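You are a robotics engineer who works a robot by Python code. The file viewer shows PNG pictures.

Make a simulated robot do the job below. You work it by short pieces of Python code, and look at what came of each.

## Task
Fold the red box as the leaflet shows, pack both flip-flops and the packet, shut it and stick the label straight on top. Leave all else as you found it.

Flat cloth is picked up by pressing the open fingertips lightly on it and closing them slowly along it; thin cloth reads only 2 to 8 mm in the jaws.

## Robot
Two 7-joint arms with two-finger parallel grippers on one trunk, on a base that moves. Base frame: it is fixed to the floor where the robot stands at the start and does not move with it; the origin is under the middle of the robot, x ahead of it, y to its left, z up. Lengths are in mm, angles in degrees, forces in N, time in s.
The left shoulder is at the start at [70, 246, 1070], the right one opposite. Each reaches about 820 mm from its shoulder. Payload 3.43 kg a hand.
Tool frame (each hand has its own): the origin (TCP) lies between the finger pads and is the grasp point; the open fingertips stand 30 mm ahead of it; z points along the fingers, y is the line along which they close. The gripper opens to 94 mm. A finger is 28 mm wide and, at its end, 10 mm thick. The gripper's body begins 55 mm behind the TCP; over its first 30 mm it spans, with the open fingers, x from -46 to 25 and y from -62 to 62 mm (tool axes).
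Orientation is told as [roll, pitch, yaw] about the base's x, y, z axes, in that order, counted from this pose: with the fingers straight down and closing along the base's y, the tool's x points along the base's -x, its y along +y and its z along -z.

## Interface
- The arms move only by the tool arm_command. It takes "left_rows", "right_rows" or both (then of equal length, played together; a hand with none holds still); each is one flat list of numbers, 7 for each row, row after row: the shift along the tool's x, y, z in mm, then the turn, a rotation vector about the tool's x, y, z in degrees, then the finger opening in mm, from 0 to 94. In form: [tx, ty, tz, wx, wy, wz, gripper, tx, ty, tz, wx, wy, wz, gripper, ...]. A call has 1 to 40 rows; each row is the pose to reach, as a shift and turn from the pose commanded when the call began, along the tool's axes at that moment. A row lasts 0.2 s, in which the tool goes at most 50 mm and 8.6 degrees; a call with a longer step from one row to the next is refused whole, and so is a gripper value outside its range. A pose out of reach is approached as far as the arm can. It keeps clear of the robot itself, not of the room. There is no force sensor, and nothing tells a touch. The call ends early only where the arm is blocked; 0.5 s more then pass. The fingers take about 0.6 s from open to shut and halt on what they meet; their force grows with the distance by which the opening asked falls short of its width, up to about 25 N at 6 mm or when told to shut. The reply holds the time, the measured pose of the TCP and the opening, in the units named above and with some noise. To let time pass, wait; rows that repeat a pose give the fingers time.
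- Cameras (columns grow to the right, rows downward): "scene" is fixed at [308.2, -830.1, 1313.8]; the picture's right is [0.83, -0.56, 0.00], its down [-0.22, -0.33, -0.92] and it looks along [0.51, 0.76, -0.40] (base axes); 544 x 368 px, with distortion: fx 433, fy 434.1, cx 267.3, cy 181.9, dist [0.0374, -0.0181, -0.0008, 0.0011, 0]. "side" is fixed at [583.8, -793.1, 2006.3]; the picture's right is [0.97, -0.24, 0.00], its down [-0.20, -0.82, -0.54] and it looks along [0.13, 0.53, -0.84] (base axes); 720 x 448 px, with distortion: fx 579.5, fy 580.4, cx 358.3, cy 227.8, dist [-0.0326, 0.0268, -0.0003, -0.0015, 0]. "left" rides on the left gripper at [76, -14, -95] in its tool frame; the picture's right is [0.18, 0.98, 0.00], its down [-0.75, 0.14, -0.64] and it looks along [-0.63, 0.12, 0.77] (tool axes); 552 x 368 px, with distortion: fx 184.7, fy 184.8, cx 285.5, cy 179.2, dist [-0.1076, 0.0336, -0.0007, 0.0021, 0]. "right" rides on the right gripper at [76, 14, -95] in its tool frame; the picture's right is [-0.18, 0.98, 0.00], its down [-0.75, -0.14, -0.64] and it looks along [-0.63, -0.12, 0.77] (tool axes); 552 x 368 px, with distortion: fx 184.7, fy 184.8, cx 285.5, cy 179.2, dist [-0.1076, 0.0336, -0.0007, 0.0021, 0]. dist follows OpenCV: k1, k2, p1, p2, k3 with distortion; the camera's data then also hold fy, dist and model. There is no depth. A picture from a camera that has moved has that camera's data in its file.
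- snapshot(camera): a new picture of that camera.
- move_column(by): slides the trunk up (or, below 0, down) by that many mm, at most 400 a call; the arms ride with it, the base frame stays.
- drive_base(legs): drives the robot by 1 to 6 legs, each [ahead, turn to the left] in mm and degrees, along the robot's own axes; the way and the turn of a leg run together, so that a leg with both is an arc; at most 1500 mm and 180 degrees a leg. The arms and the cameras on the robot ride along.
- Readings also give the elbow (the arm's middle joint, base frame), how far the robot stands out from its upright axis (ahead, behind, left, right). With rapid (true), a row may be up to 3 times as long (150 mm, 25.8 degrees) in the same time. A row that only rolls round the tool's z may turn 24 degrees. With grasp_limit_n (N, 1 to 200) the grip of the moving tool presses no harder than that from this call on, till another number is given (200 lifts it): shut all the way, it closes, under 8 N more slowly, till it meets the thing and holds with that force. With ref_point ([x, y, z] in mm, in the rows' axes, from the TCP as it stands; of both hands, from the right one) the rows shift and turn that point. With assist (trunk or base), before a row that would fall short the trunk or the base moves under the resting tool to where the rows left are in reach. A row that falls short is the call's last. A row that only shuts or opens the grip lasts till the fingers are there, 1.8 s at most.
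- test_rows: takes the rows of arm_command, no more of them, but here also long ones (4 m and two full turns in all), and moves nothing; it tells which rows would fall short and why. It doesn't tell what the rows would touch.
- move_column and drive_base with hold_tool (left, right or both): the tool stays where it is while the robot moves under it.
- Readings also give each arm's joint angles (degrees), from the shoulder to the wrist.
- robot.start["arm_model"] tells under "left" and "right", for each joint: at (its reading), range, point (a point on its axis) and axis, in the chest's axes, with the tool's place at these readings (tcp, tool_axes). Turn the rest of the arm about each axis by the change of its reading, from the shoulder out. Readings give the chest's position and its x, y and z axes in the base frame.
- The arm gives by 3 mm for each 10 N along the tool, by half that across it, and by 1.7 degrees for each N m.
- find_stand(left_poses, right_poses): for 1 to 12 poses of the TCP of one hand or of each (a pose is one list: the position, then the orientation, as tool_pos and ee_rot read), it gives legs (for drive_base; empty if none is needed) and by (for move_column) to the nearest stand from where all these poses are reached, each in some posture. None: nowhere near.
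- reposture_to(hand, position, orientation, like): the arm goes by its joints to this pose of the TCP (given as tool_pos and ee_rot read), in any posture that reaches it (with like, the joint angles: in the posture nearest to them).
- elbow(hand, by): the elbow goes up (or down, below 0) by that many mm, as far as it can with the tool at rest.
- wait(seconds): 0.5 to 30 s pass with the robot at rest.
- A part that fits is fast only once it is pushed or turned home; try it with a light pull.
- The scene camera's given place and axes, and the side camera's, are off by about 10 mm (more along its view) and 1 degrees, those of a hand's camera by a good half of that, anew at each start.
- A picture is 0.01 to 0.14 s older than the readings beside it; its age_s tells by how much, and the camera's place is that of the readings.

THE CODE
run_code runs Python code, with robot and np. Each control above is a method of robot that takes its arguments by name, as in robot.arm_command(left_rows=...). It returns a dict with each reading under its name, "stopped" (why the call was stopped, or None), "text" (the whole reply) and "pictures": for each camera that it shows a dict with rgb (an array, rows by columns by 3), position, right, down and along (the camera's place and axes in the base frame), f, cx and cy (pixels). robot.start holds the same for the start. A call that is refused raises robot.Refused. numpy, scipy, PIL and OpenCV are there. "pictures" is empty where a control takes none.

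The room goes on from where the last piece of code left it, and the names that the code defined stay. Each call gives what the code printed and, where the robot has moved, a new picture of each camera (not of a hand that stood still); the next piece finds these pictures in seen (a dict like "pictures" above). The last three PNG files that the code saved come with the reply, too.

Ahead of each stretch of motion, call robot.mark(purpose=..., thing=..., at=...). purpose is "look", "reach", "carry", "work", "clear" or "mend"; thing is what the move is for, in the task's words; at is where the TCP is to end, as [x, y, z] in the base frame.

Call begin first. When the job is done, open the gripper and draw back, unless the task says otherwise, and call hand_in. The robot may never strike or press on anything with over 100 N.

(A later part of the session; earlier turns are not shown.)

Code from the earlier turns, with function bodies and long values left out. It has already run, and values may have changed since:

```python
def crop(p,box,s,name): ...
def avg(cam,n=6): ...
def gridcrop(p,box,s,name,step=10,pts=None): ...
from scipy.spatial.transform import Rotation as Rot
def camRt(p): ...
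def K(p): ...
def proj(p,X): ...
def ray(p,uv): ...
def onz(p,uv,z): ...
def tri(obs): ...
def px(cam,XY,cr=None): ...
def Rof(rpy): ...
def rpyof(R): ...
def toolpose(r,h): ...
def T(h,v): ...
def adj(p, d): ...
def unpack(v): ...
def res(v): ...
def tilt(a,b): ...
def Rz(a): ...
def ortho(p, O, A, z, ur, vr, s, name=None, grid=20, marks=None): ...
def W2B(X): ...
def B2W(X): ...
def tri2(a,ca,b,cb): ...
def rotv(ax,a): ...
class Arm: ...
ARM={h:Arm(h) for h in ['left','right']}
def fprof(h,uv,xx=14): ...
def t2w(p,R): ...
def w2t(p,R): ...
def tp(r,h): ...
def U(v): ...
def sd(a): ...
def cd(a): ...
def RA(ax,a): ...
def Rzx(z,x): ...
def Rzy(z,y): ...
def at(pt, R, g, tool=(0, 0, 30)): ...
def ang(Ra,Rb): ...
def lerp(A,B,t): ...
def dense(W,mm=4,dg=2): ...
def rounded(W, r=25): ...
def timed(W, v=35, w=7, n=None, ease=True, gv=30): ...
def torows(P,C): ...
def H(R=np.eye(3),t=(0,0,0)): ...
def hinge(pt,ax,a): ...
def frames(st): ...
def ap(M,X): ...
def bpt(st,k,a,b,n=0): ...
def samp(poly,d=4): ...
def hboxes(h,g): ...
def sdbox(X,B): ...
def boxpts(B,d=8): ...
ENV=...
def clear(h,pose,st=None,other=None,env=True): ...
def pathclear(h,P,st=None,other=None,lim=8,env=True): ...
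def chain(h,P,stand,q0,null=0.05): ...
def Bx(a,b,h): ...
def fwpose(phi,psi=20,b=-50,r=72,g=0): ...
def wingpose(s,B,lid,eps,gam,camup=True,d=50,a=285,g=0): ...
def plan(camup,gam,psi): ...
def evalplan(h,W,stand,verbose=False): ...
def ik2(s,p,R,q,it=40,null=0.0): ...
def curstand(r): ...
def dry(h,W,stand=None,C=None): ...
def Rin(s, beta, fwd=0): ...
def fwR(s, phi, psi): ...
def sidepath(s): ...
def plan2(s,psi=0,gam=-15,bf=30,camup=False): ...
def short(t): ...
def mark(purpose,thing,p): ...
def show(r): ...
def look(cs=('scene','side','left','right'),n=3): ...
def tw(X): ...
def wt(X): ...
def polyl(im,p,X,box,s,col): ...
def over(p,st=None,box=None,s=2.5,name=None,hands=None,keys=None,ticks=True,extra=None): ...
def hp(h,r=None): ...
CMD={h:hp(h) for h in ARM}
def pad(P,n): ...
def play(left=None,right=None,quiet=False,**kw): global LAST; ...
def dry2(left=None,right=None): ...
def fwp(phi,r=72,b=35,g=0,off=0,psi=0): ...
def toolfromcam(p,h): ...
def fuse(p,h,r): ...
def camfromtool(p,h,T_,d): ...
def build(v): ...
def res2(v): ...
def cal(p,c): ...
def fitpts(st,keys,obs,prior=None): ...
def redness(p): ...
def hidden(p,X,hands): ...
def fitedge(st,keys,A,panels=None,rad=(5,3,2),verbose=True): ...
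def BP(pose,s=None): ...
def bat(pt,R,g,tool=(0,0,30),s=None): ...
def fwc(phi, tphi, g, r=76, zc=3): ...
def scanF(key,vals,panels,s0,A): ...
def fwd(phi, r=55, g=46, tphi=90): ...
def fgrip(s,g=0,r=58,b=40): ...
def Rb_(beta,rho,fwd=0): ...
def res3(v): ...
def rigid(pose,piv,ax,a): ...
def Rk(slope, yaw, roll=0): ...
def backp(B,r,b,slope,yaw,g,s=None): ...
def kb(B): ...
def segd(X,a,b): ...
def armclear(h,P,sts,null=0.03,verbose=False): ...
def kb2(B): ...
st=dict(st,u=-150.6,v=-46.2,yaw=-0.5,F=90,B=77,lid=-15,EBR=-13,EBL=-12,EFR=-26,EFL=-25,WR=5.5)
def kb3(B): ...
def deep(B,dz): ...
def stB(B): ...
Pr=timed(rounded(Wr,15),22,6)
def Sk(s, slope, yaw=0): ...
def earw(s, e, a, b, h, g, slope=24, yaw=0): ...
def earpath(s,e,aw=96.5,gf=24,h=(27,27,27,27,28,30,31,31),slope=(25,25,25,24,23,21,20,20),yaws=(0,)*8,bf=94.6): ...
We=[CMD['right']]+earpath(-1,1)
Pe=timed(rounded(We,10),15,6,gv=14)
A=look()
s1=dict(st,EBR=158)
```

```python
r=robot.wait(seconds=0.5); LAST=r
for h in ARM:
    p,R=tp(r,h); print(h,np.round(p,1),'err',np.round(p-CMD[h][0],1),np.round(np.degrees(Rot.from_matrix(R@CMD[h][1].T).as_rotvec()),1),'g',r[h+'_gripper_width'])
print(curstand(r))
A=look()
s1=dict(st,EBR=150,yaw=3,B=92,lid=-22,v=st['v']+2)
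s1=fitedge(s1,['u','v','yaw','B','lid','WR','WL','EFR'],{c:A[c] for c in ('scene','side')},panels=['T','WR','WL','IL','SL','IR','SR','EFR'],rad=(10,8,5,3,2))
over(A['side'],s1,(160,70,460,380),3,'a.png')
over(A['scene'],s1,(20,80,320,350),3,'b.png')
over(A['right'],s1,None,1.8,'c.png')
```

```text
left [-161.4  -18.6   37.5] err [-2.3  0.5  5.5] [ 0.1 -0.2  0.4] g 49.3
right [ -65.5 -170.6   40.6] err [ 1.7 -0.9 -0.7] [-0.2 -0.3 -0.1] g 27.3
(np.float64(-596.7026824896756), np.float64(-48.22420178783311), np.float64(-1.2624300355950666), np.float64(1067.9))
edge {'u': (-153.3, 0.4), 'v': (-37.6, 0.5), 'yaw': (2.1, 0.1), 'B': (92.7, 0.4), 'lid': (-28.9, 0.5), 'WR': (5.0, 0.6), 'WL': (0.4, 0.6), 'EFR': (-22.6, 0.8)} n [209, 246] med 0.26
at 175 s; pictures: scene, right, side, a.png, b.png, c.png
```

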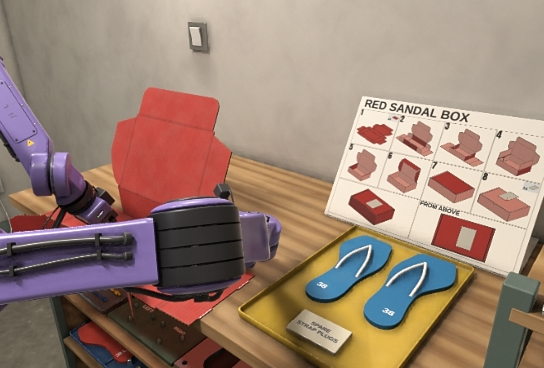

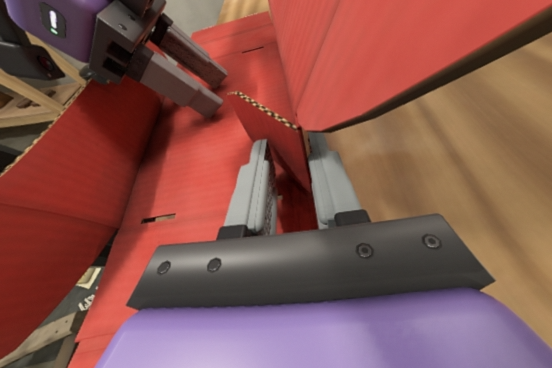

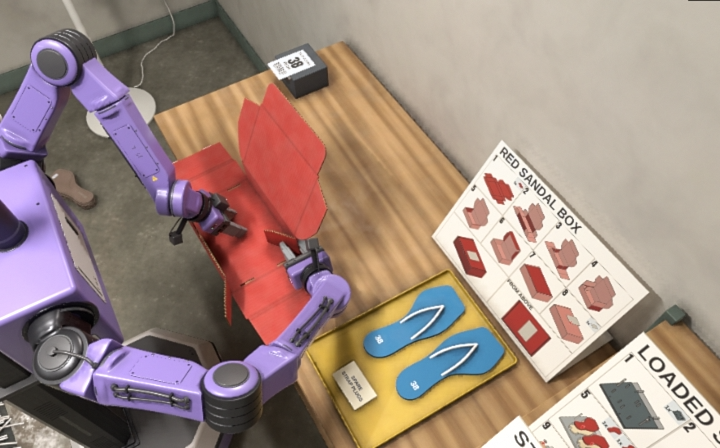

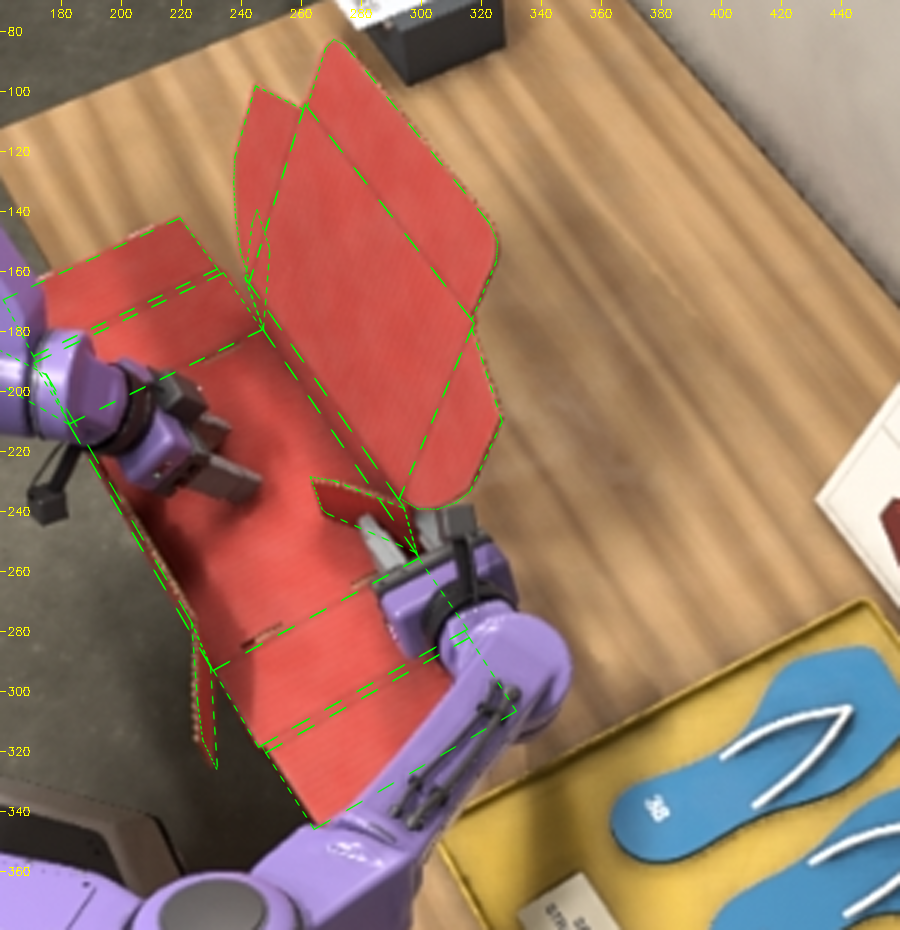

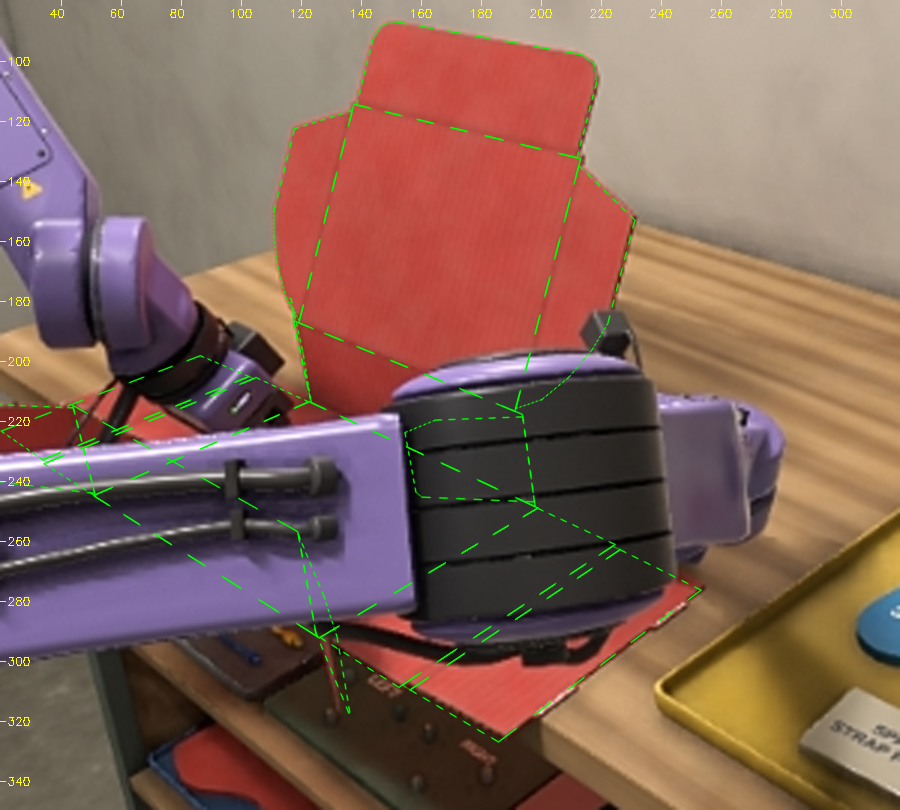

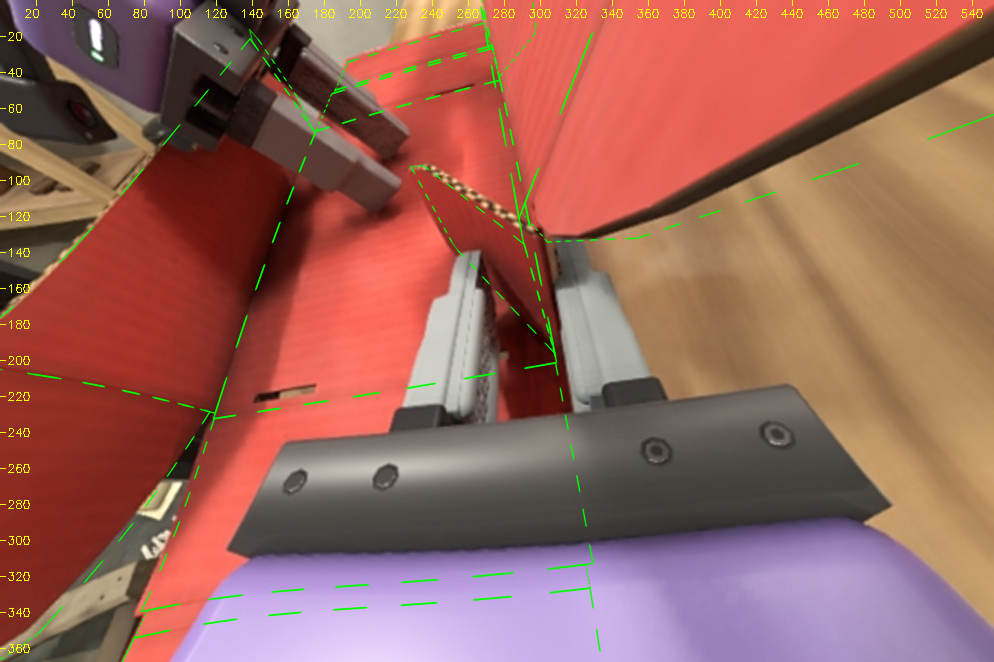

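```python
st.update(u=-153.0,v=-38.2,yaw=2.1)
p,R,g=CMD['right']
mark('work','red box ear',p)
r=play(right=[(p,R,19.5)]*2)
A=look()
s1=fitedge(dict(s1,EBR=157),['u','v','yaw','B','lid'],{c:A[c] for c in ('scene','side')},panels=['T','WR','WL','IL','SL','IR','SR','EFR'],rad=(5,3,2))
over(A['side'],s1,(240,200,340,290),8,'a.png')
over(A['right'],s1,(180,40,380,240),4,'c.png')
```

```text
left [-161.8  -18.8   37.5] err [-2.6  0.3  5.5] [ 0.1 -0.1  0.1] g 49.1 q [142, 2, 42, 125, -86, -46, 130]
right [ -64.6 -170.1   40.9] err [ 2.6 -0.3 -0.4] [ 0.1 -0.1  0.3] g 22.4 q [99, 47, 53, 88, 22, -58, 83]
t 175.8 chest z 1067.9
edge {'u': (-153.9, 0.4), 'v': (-37.7, 0.4), 'yaw': (1.9, 0.1), 'B': (93.2, 0.4), 'lid': (-29.8, 0.5)} n [206, 246] med 0.27
at 176 s; pictures: scene, right, side, a.png, c.png
```

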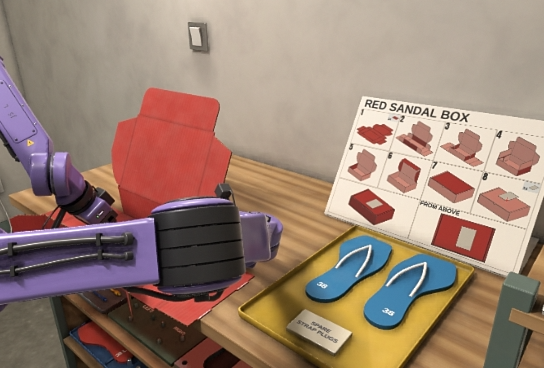

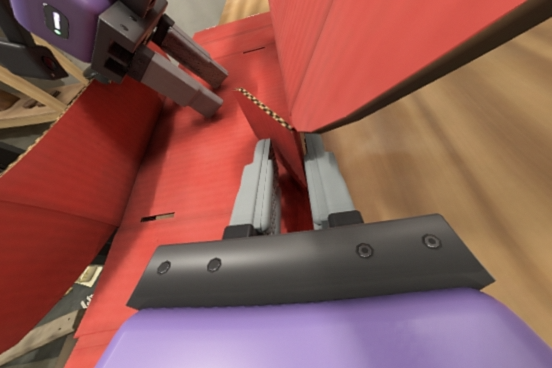

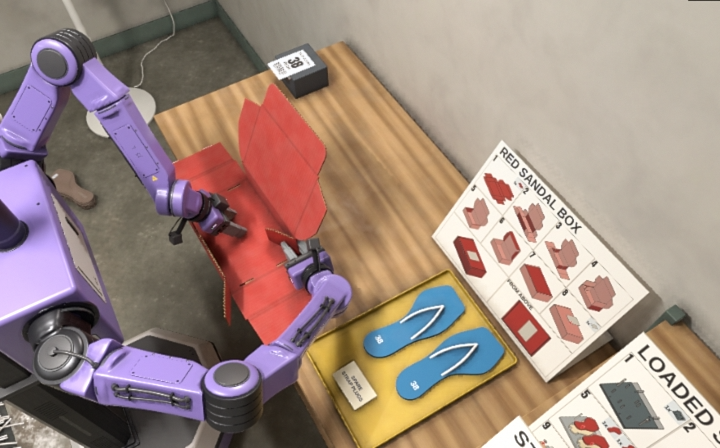

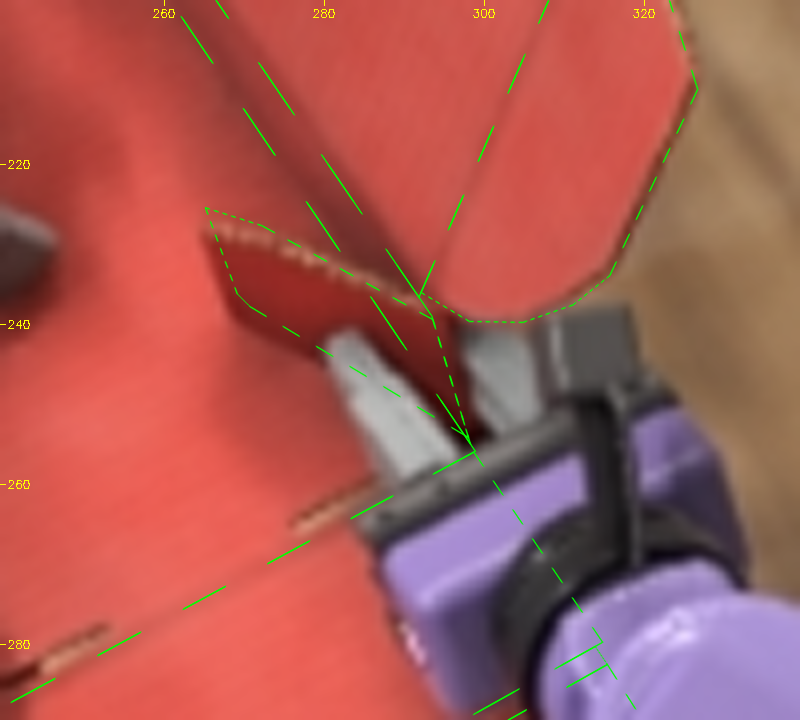

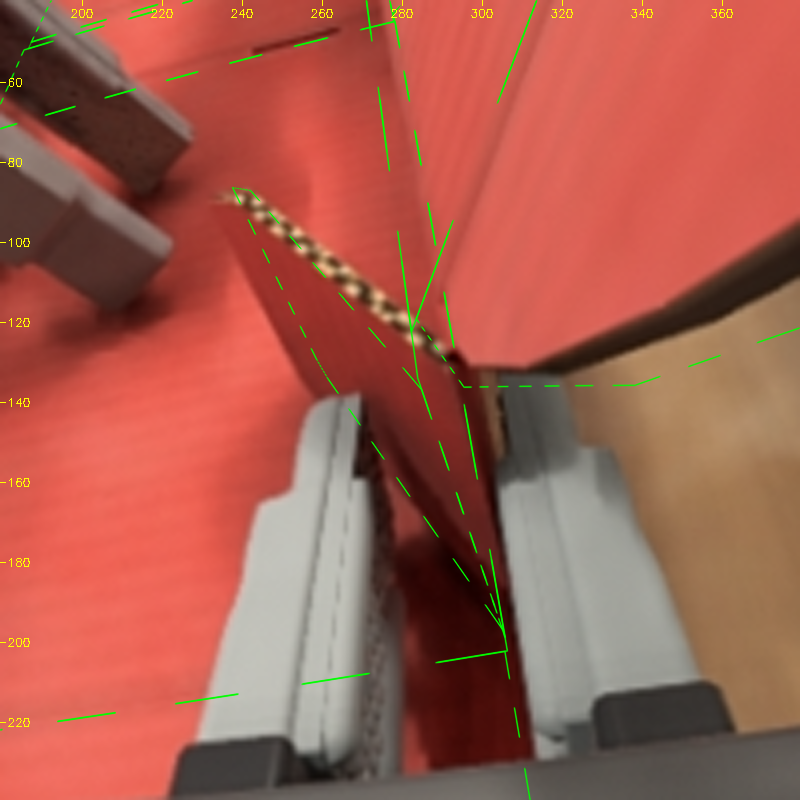

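```python
p,R,g=CMD['right']
r=play(right=[(p,R,16.2)])
r=robot.wait(seconds=2); LAST=r; print(r['right_gripper_width'])
r=robot.wait(seconds=9); LAST=r; print(r['right_gripper_width'])
A=look()
s1=fitedge(dict(s1,EBR=158),['u','v','yaw','B','lid'],{c:A[c] for c in ('scene','side')},panels=['T','WR','WL','IL','SL','IR','SR','EFR'],rad=(5,3,2))
over(A['side'],s1,(240,200,340,290),8,'a.png')
over(A['right'],s1,(180,40,380,240),4,'c.png')
```

```text
left [-161.9  -18.9   37.5] err [-2.8  0.2  5.5] [ 0.1 -0.1 -0. ] g 49.5 q [142, 2, 42, 125, -86, -46, 130]
right [ -64.5 -170.3   40.9] err [ 2.7 -0.6 -0.4] [-0.  -0.   0.4] g 20.7 q [99, 47, 53, 88, 22, -58, 83]
t 176.4 chest z 1067.9
20.6
19.5
edge {'u': (-154.4, 0.4), 'v': (-37.7, 0.4), 'yaw': (1.6, 0.1), 'B': (93.4, 0.4), 'lid': (-30.0, 0.5)} n [203, 247] med 0.26
at 187 s; pictures: scene, side, a.png, c.png
```

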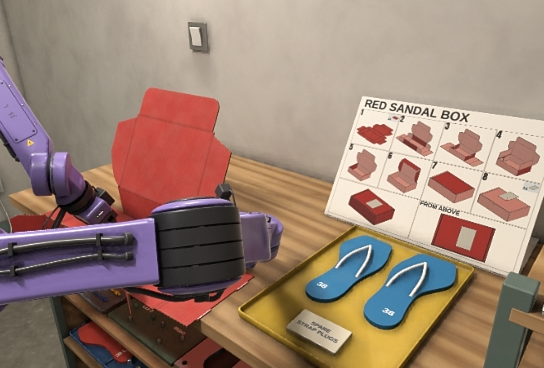

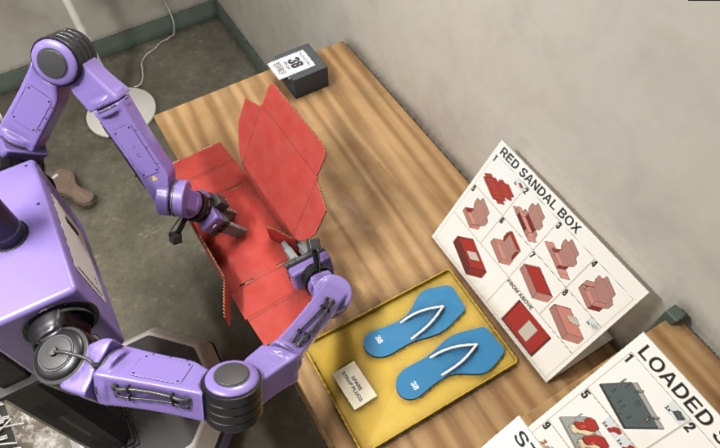

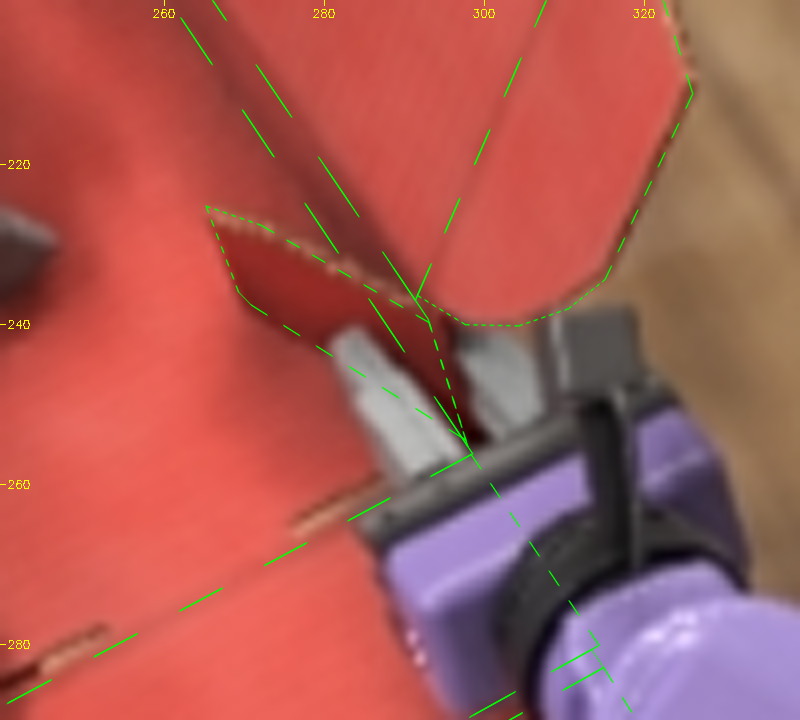

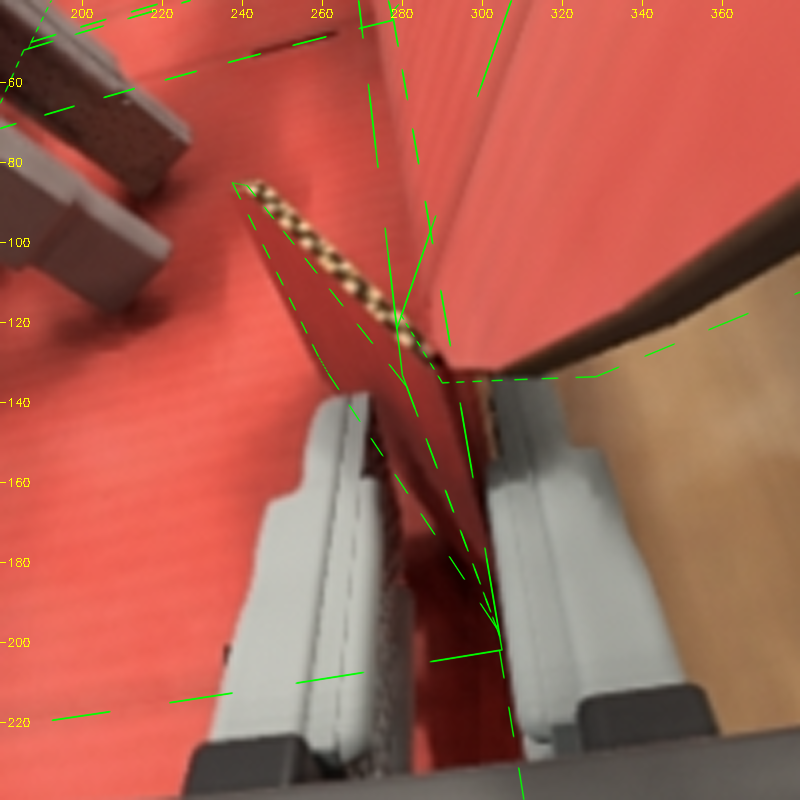

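```python
st.update(u=-153.6,v=-38.0,yaw=1.8)
def gq(P,lag=0,g0=None,dead=3.6):
    G=[p[2] for p in P]; g0=G[0] if g0 is None else g0
    if lag: P=list(P)+[P[-1]]*lag; G=[g0]*lag+G
    out=[G[-1]]
    for g in G[-2::-1]: out.append(g if abs(g-out[-1])>=dead else out[-1])
    out=out[::-1]; i=0
    while i<len(out) and abs(out[i]-g0)<dead and out[i]!=out[-1]: out[i]=g0; i+=1
    return [(p[0],p[1],float(g)) for p,g in zip(P,out)]
def b2(p): return Rz(-st['yaw'])@(np.array(p)-[st['u'],st['v'],0])
p,R,g=CMD['right']; y=R[:,1]
rel=[(p-y*(gg-19.5)/2,R,gg) for gg in (24,30,37,45,54,63)]
rel=gq(rel,1,16.2)
Wt=[rel[-1],earw(-1,1,30,135,34,66,22),earw(-1,1,5,175,38,50,25),earw(-1,-1,55,228,42,26,28),earw(-1,-1,138,240,36,20,28),earw(-1,-1,156,215,30,20,26),earw(-1,-1,150,186,27,20,25)]
Pt=gq(timed(rounded(Wt,25),32,6),0,63)
print(len(rel),len(Pt)); print(dry2(None,rel+Pt))
pathclear('right',Pt,dict(st,EBR=92),other=hp('left'),lim=15)
Q=armclear('right',rel+Pt,st,verbose=True)
print(ENV)
```

```text
7 12
every row is in reach
right 12 clear: tip-/EBR -5.0@0, tip+/B 0.2@0, tip+/EBR 0.2@0, fin+/B 5.2@0, fin+/EBR 5.2@0, fin-/EBR 6.1@0, fin+/EFR 8.4@11, tip-/EFR 13.0@7, tip+/EFR 14.4@11
[100  48  53  90  21 -57  83] [-324. -499.  268.] [ -71. -348.  106.] 0.0
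[100  48  53  90  21 -56  83] [-326. -500.  269.] [ -74. -348.  106.] 0.0
[100  49  53  91  21 -56  82] [-328. -502.  269.] [ -77. -348.  106.] 0.0
[100  49  52  92  21 -55  82] [-330. -504.  270.] [ -81. -348.  106.] 0.0
[101  50  52  94  20 -55  82] [-332. -507.  270.] [ -86. -348.  106.] 0.0
[101  50  52  95  20 -54  81] [-335. -509.  271.] [ -90. -348.  106.] 0.0
[101  50  52  95  20 -54  81] [-335. -509.  271.] [ -90. -348.  106.] 0.0
[102  51  51  93  20 -58  83] [-336. -510.  274.] [ -83. -361.  111.] 0.0
[106  54  48  93  17 -62  86] [-350. -521.  282.] [ -87. -387.  122.] 0.0
[110  59  45  98  13 -63  88] [-374. -538.  288.] [-108. -409.  130.] 0.0
[115  65  41 104   8 -62  90] [-403. -554.  288.] [-134. -424.  135.] 0.0
[120  72  37 109   2 -63  94] [-436. -569.  283.] [-162. -438.  138.] 0.0
[126  81  33 114  -5 -66  99] [-474. -581.  267.] [-190. -451.  142.] 0.0
[131  92  31 119 -14 -71 108] [-519. -586.  234.] [-220. -463.  144.] 0.0
[130 104  34 124 -21 -78 116] [-563. -581.  198.] [-251. -469.  142.] 0.0
[126 113  40 129 -25 -84 119] [-602. -569.  177.] [-282. -474.  140.] 0.0
[122 117  40 133 -27 -83 119] [-625. -560.  170.] [-306. -460.  129.] 0.0
[123 115  36 135 -30 -77 117] [-616. -563.  172.] [-308. -439.  122.] 0.0
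[123 113  34 136 -31 -73 115] [-607. -567.  176.] [-306. -428.  120.] 0.0
right forearm gap [59, 59, 59, 58, 58, 58, 58, 66, 85, 102, 115, 125, 136, 144, 148, 155, 147, 130, 122] ik err 0.0
{'table': array([[-202.,  417.],
       [-900.,  447.],
       [ -40.,    0.]]), 'disp': array([[176., 283.],
       [297., 413.],
       [  0.,  74.]]), 'label': array([[141., 257.],
       [318., 395.],
       [ 72.,  75.]]), 'tray': array([[-162.,  222.],
       [-650., -380.],
       [   0.,   18.]]), 'leaf': array([[ 238.,  417.],
       [-720., -285.],
       [   0.,  300.]]), 'wall': array([[ 420.,  600.],
       [-900.,  900.],
       [-800., 1500.]])}
at 187 s; pictures: scene, side
```

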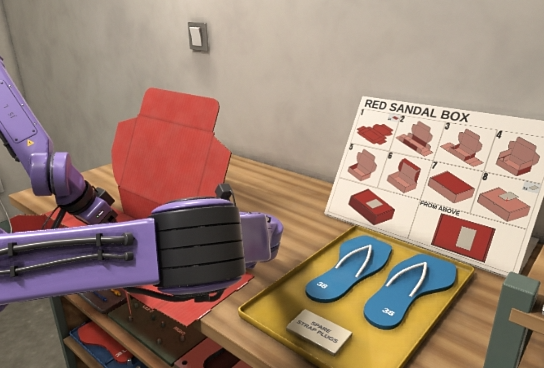

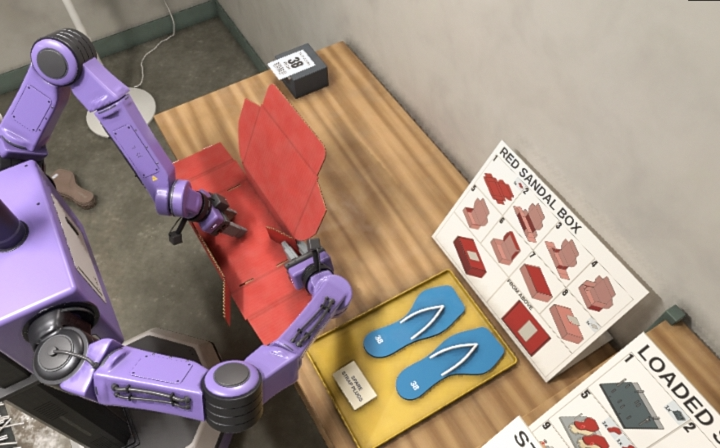

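```python
mark('reach','red box ear',Pt[-1][0])
pl,Rl,gl=CMD['left']
r=play(right=rel+Pt,left=[(pl+[0,0,-2.0],Rl,gl)])
A=look()
s1=dict(st,EBR=90,B=87,lid=-28,EFR=-23)
s1=fitedge(s1,['u','v','yaw','B','lid','EFR'],{c:A[c] for c in ('scene','side')},panels=['T','WR','WL','IL','SL','IR','SR','EFR'],rad=(8,5,3,2))
over(A['side'],s1,(160,70,460,380),3,'a.png')
over(A['scene'],s1,(20,80,320,350),3,'b.png')
over(A['right'],s1,None,1.8,'c.png')
```

```text
left [-165.   -21.8   38.7] err [-5.9 -2.7  8.7] [ 0.  -0.2  0. ] g 50.1 q [141, 2, 42, 125, -87, -47, 131]
right [-312.1 -257.8   38.4] err [-0.3 -1.5 -1.3] [-0.2 -0.1 -0.2] g 20.2 q [122, 112, 34, 136, -31, -72, 114]
t 191.7 chest z 1070.5
edge {'u': (-153.3, 0.4), 'v': (-40.4, 0.3), 'yaw': (-0.9, 0.1), 'B': (87.4, 0.4), 'lid': (-32.2, 0.5), 'EFR': (-27.2, 0.5)} n [209, 285] med 0.26
at 192 s; pictures: scene, right, side, a.png, b.png, c.png
```

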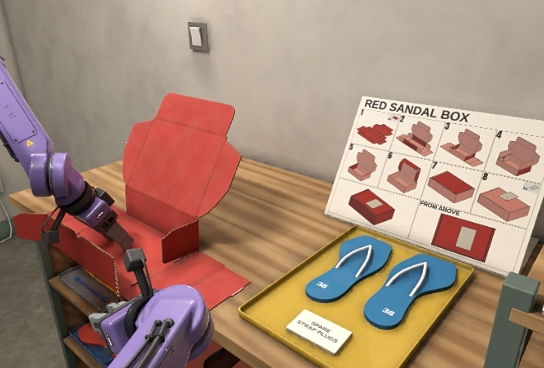

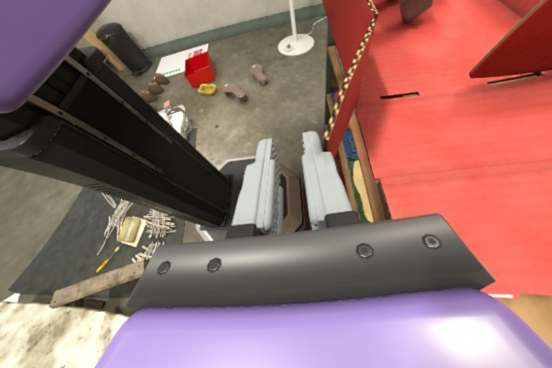

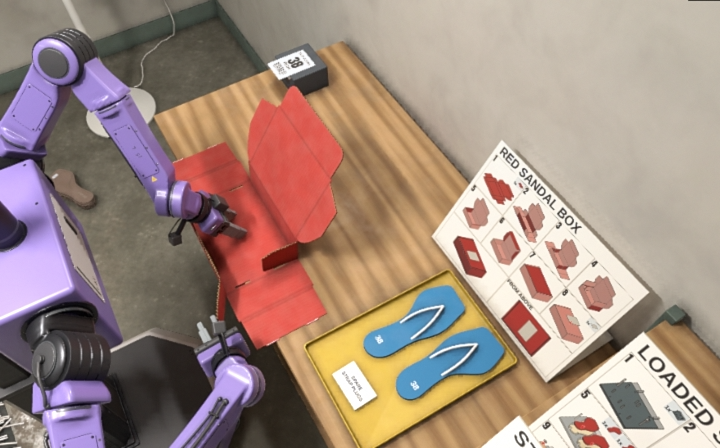

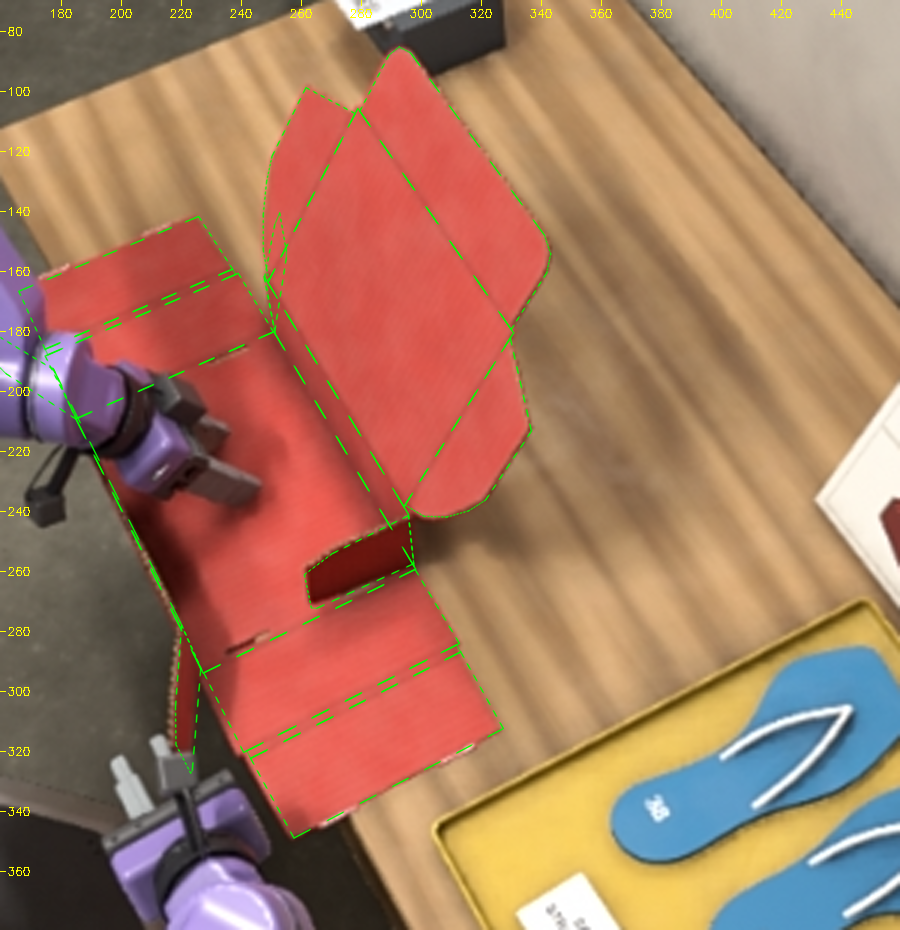

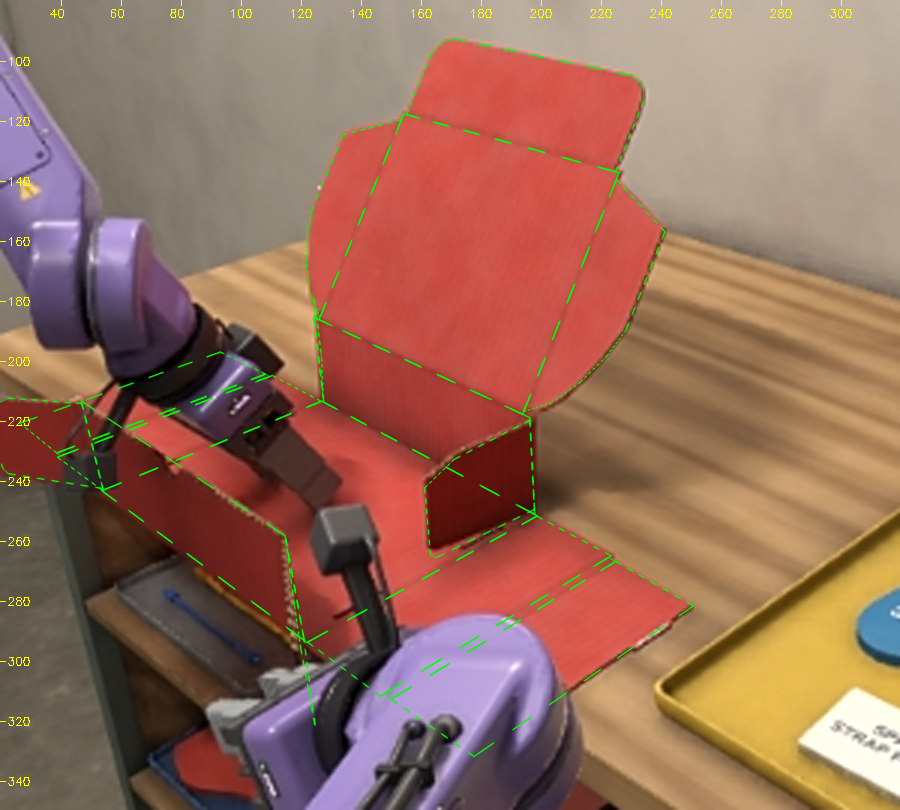

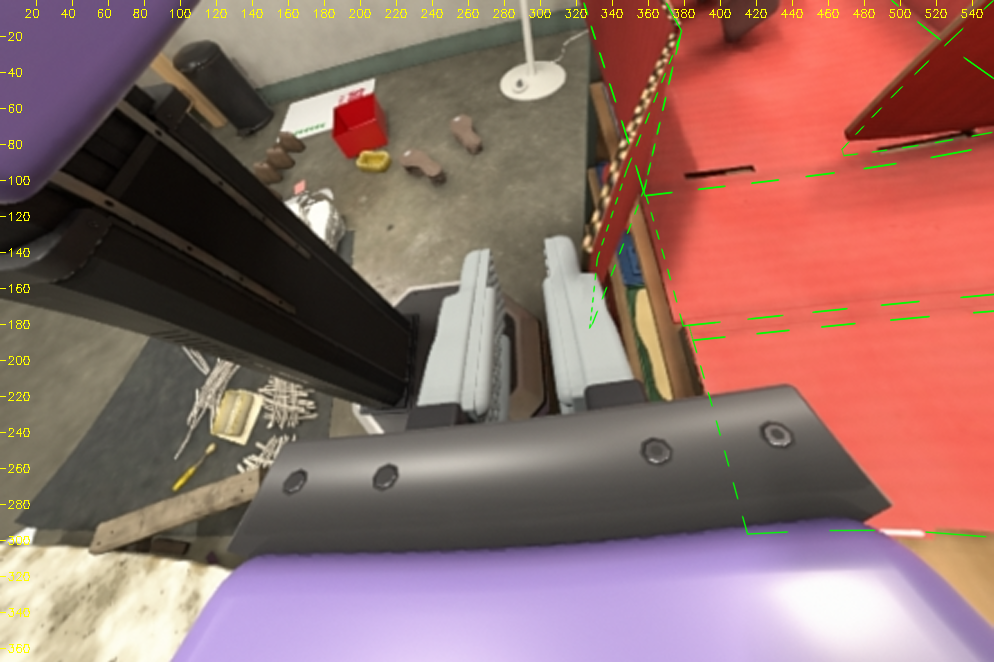

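```python
st.update(u=-153.0,v=-40.6,yaw=-0.7,B=85.5,lid=-29.5,EBR=91,EFR=-27)
def earsweep(s,e,a0=None):
    K_=[(122,190,20,27,25),(85,194,34,27,25),(50,183,62,27,25),(29,159,88,27,24),(25,132,88,28,23),(29,110,82,30,21),(37,98,70,31,20)]
    return [earw(s,e,a,b,h,g,sl) for a,b,g,h,sl in K_]
Pe=gq(timed(rounded([CMD['right']]+earsweep(-1,-1),10),16,6,gv=16),0,20); print(len(Pe),[round(p[2]) for p in Pe]); print(dry2(None,Pe))
pathclear('right',Pe,dict(st,EFR=170),other=hp('left'),lim=12)
mark('work','red box ear',Pe[-1][0])
r=play(right=Pe)
A=look()
s1=dict(st,EFR=124)
s1=fitedge(s1,['u','v','yaw','B','lid'],{c:A[c] for c in ('scene','side')},panels=['T','WR','WL','IL','SL','IR','SR'],rad=(8,5,3,2))
over(A['side'],s1,(160,170,360,380),4,'a.png')
over(A['right'],s1,None,1.8,'c.png')
```

```text
12 [20, 20, 29, 39, 55, 70, 87, 87, 87, 83, 75, 70]
every row is in reach
right 12 clear: 
left [-162.8  -19.7   37.8] err [-3.7 -0.7  7.8] [ 0.1 -0.6  0.2] g 49.6 q [141, 2, 42, 125, -87, -47, 132]
right [-231.7 -165.4   41. ] err [-0.2  0.4 -0.3] [-0.3 -0.3 -0.1] g 69.9 q [114, 69, 36, 127, 7, -37, 74]
t 195.2 chest z 1070.7
edge {'u': (-150.6, 0.3), 'v': (-37.8, 0.3), 'yaw': (-1.6, 0.1), 'B': (86.9, 0.4), 'lid': (-31.8, 0.5)} n [190, 256] med 0.25
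at 195 s; pictures: scene, right, side, a.png, c.png
```

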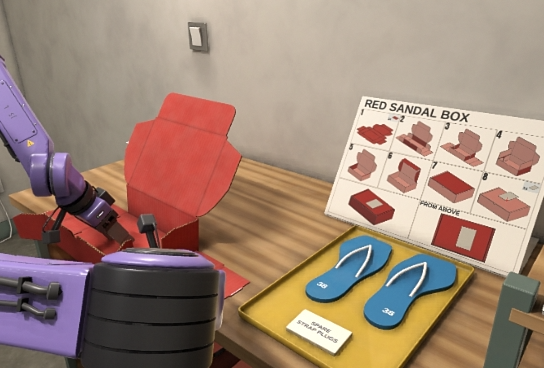

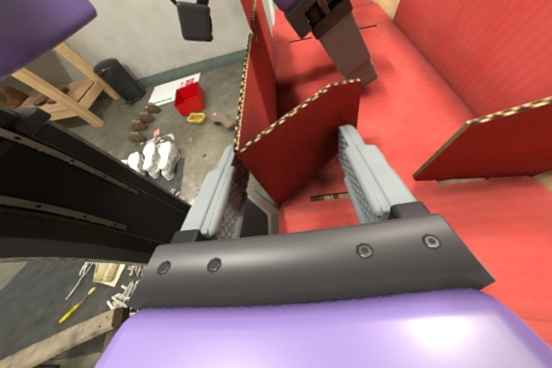

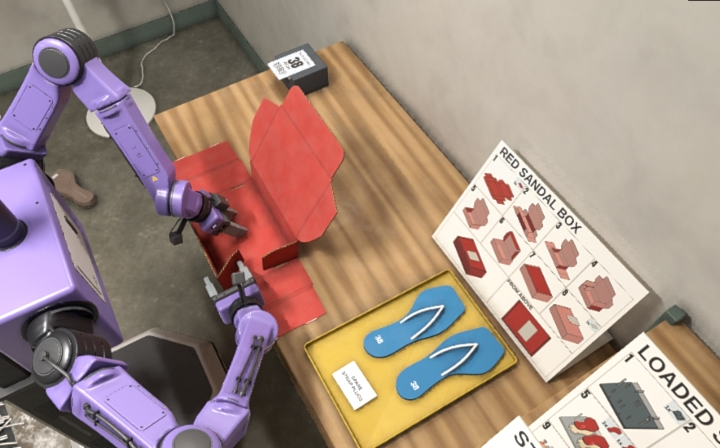

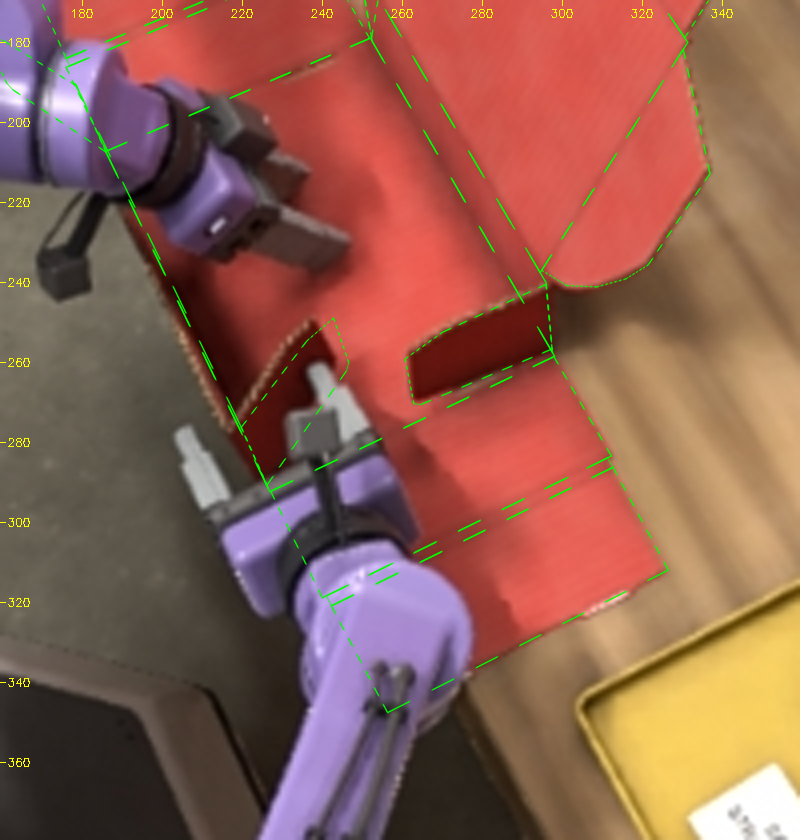

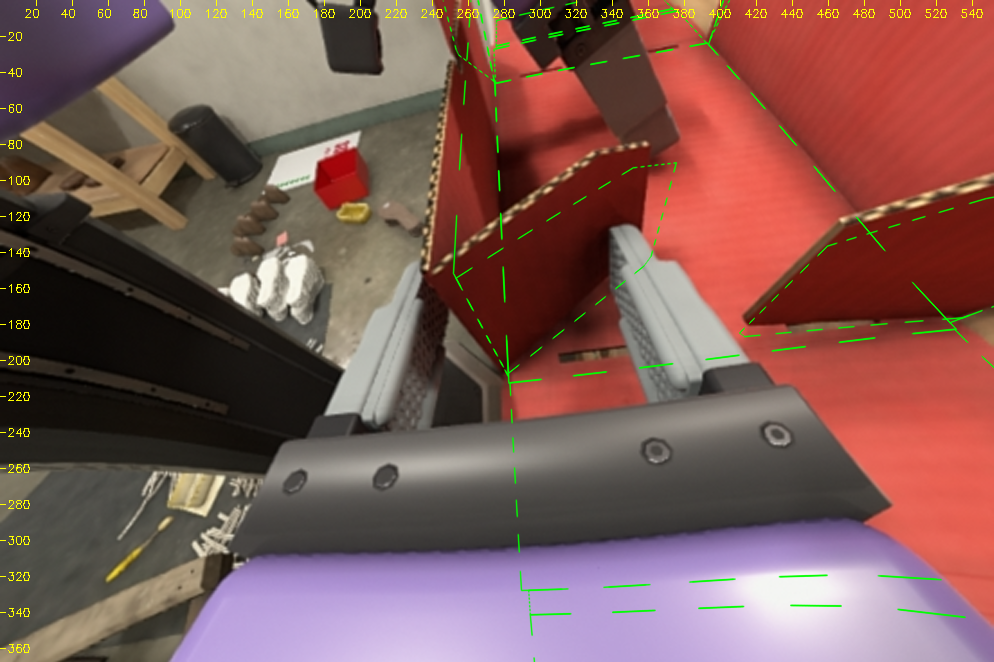

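```python
st.update(u=-150.4,v=-38.0,yaw=-1.4)
def pinch(s,e,aw,gf,b=98,gs=(60,50,41,33,27)):
    P_=[earw(s,e,aw+max(0,(g-35)*0.2)-g-5,b,31,g,20) for g in gs]+[earw(s,e,aw-gf-2.5-5,b,31,gf+2.5,20)]
    P_[-1]=(P_[-1][0],P_[-1][1],gf); return P_
Pp=gq(pinch(-1,-1,94.4,21),1,70); print([round(p[2]) for p in Pp])
r=play(right=Pp)
r=robot.wait(seconds=1); LAST=r; print(r['right_gripper_width'])
A=look()
s1=dict(st,EFR=158)
s1=fitedge(s1,['u','v','yaw','B','lid'],{c:A[c] for c in ('scene','side')},panels=['T','WR','WL','IL','SL','IR','SR'],rad=(5,3,2))
over(A['side'],s1,(180,220,280,310),8,'a.png')
over(A['right'],s1,(200,40,400,240),4,'c.png')
```

```text
[70, 60, 50, 41, 33, 27, 21]
left [-162.3  -19.8   37.8] err [-3.2 -0.7  7.8] [ 0.1 -0.7  0.3] g 49.7 q [141, 2, 42, 125, -87, -47, 132]
right [-235.9 -162.7   39.9] err [ 0.2 -0.5 -1.4] [-0.1  0.   0. ] g 20.9 q [114, 69, 35, 128, 6, -35, 74]
t 197.1 chest z 1070.7
20.9
edge {'u': (-149.5, 0.4), 'v': (-37.9, 0.3), 'yaw': (-1.2, 0.1), 'B': (87.0, 0.4), 'lid': (-31.7, 0.5)} n [194, 250] med 0.25
at 198 s; pictures: scene, right, side, a.png, c.png
```

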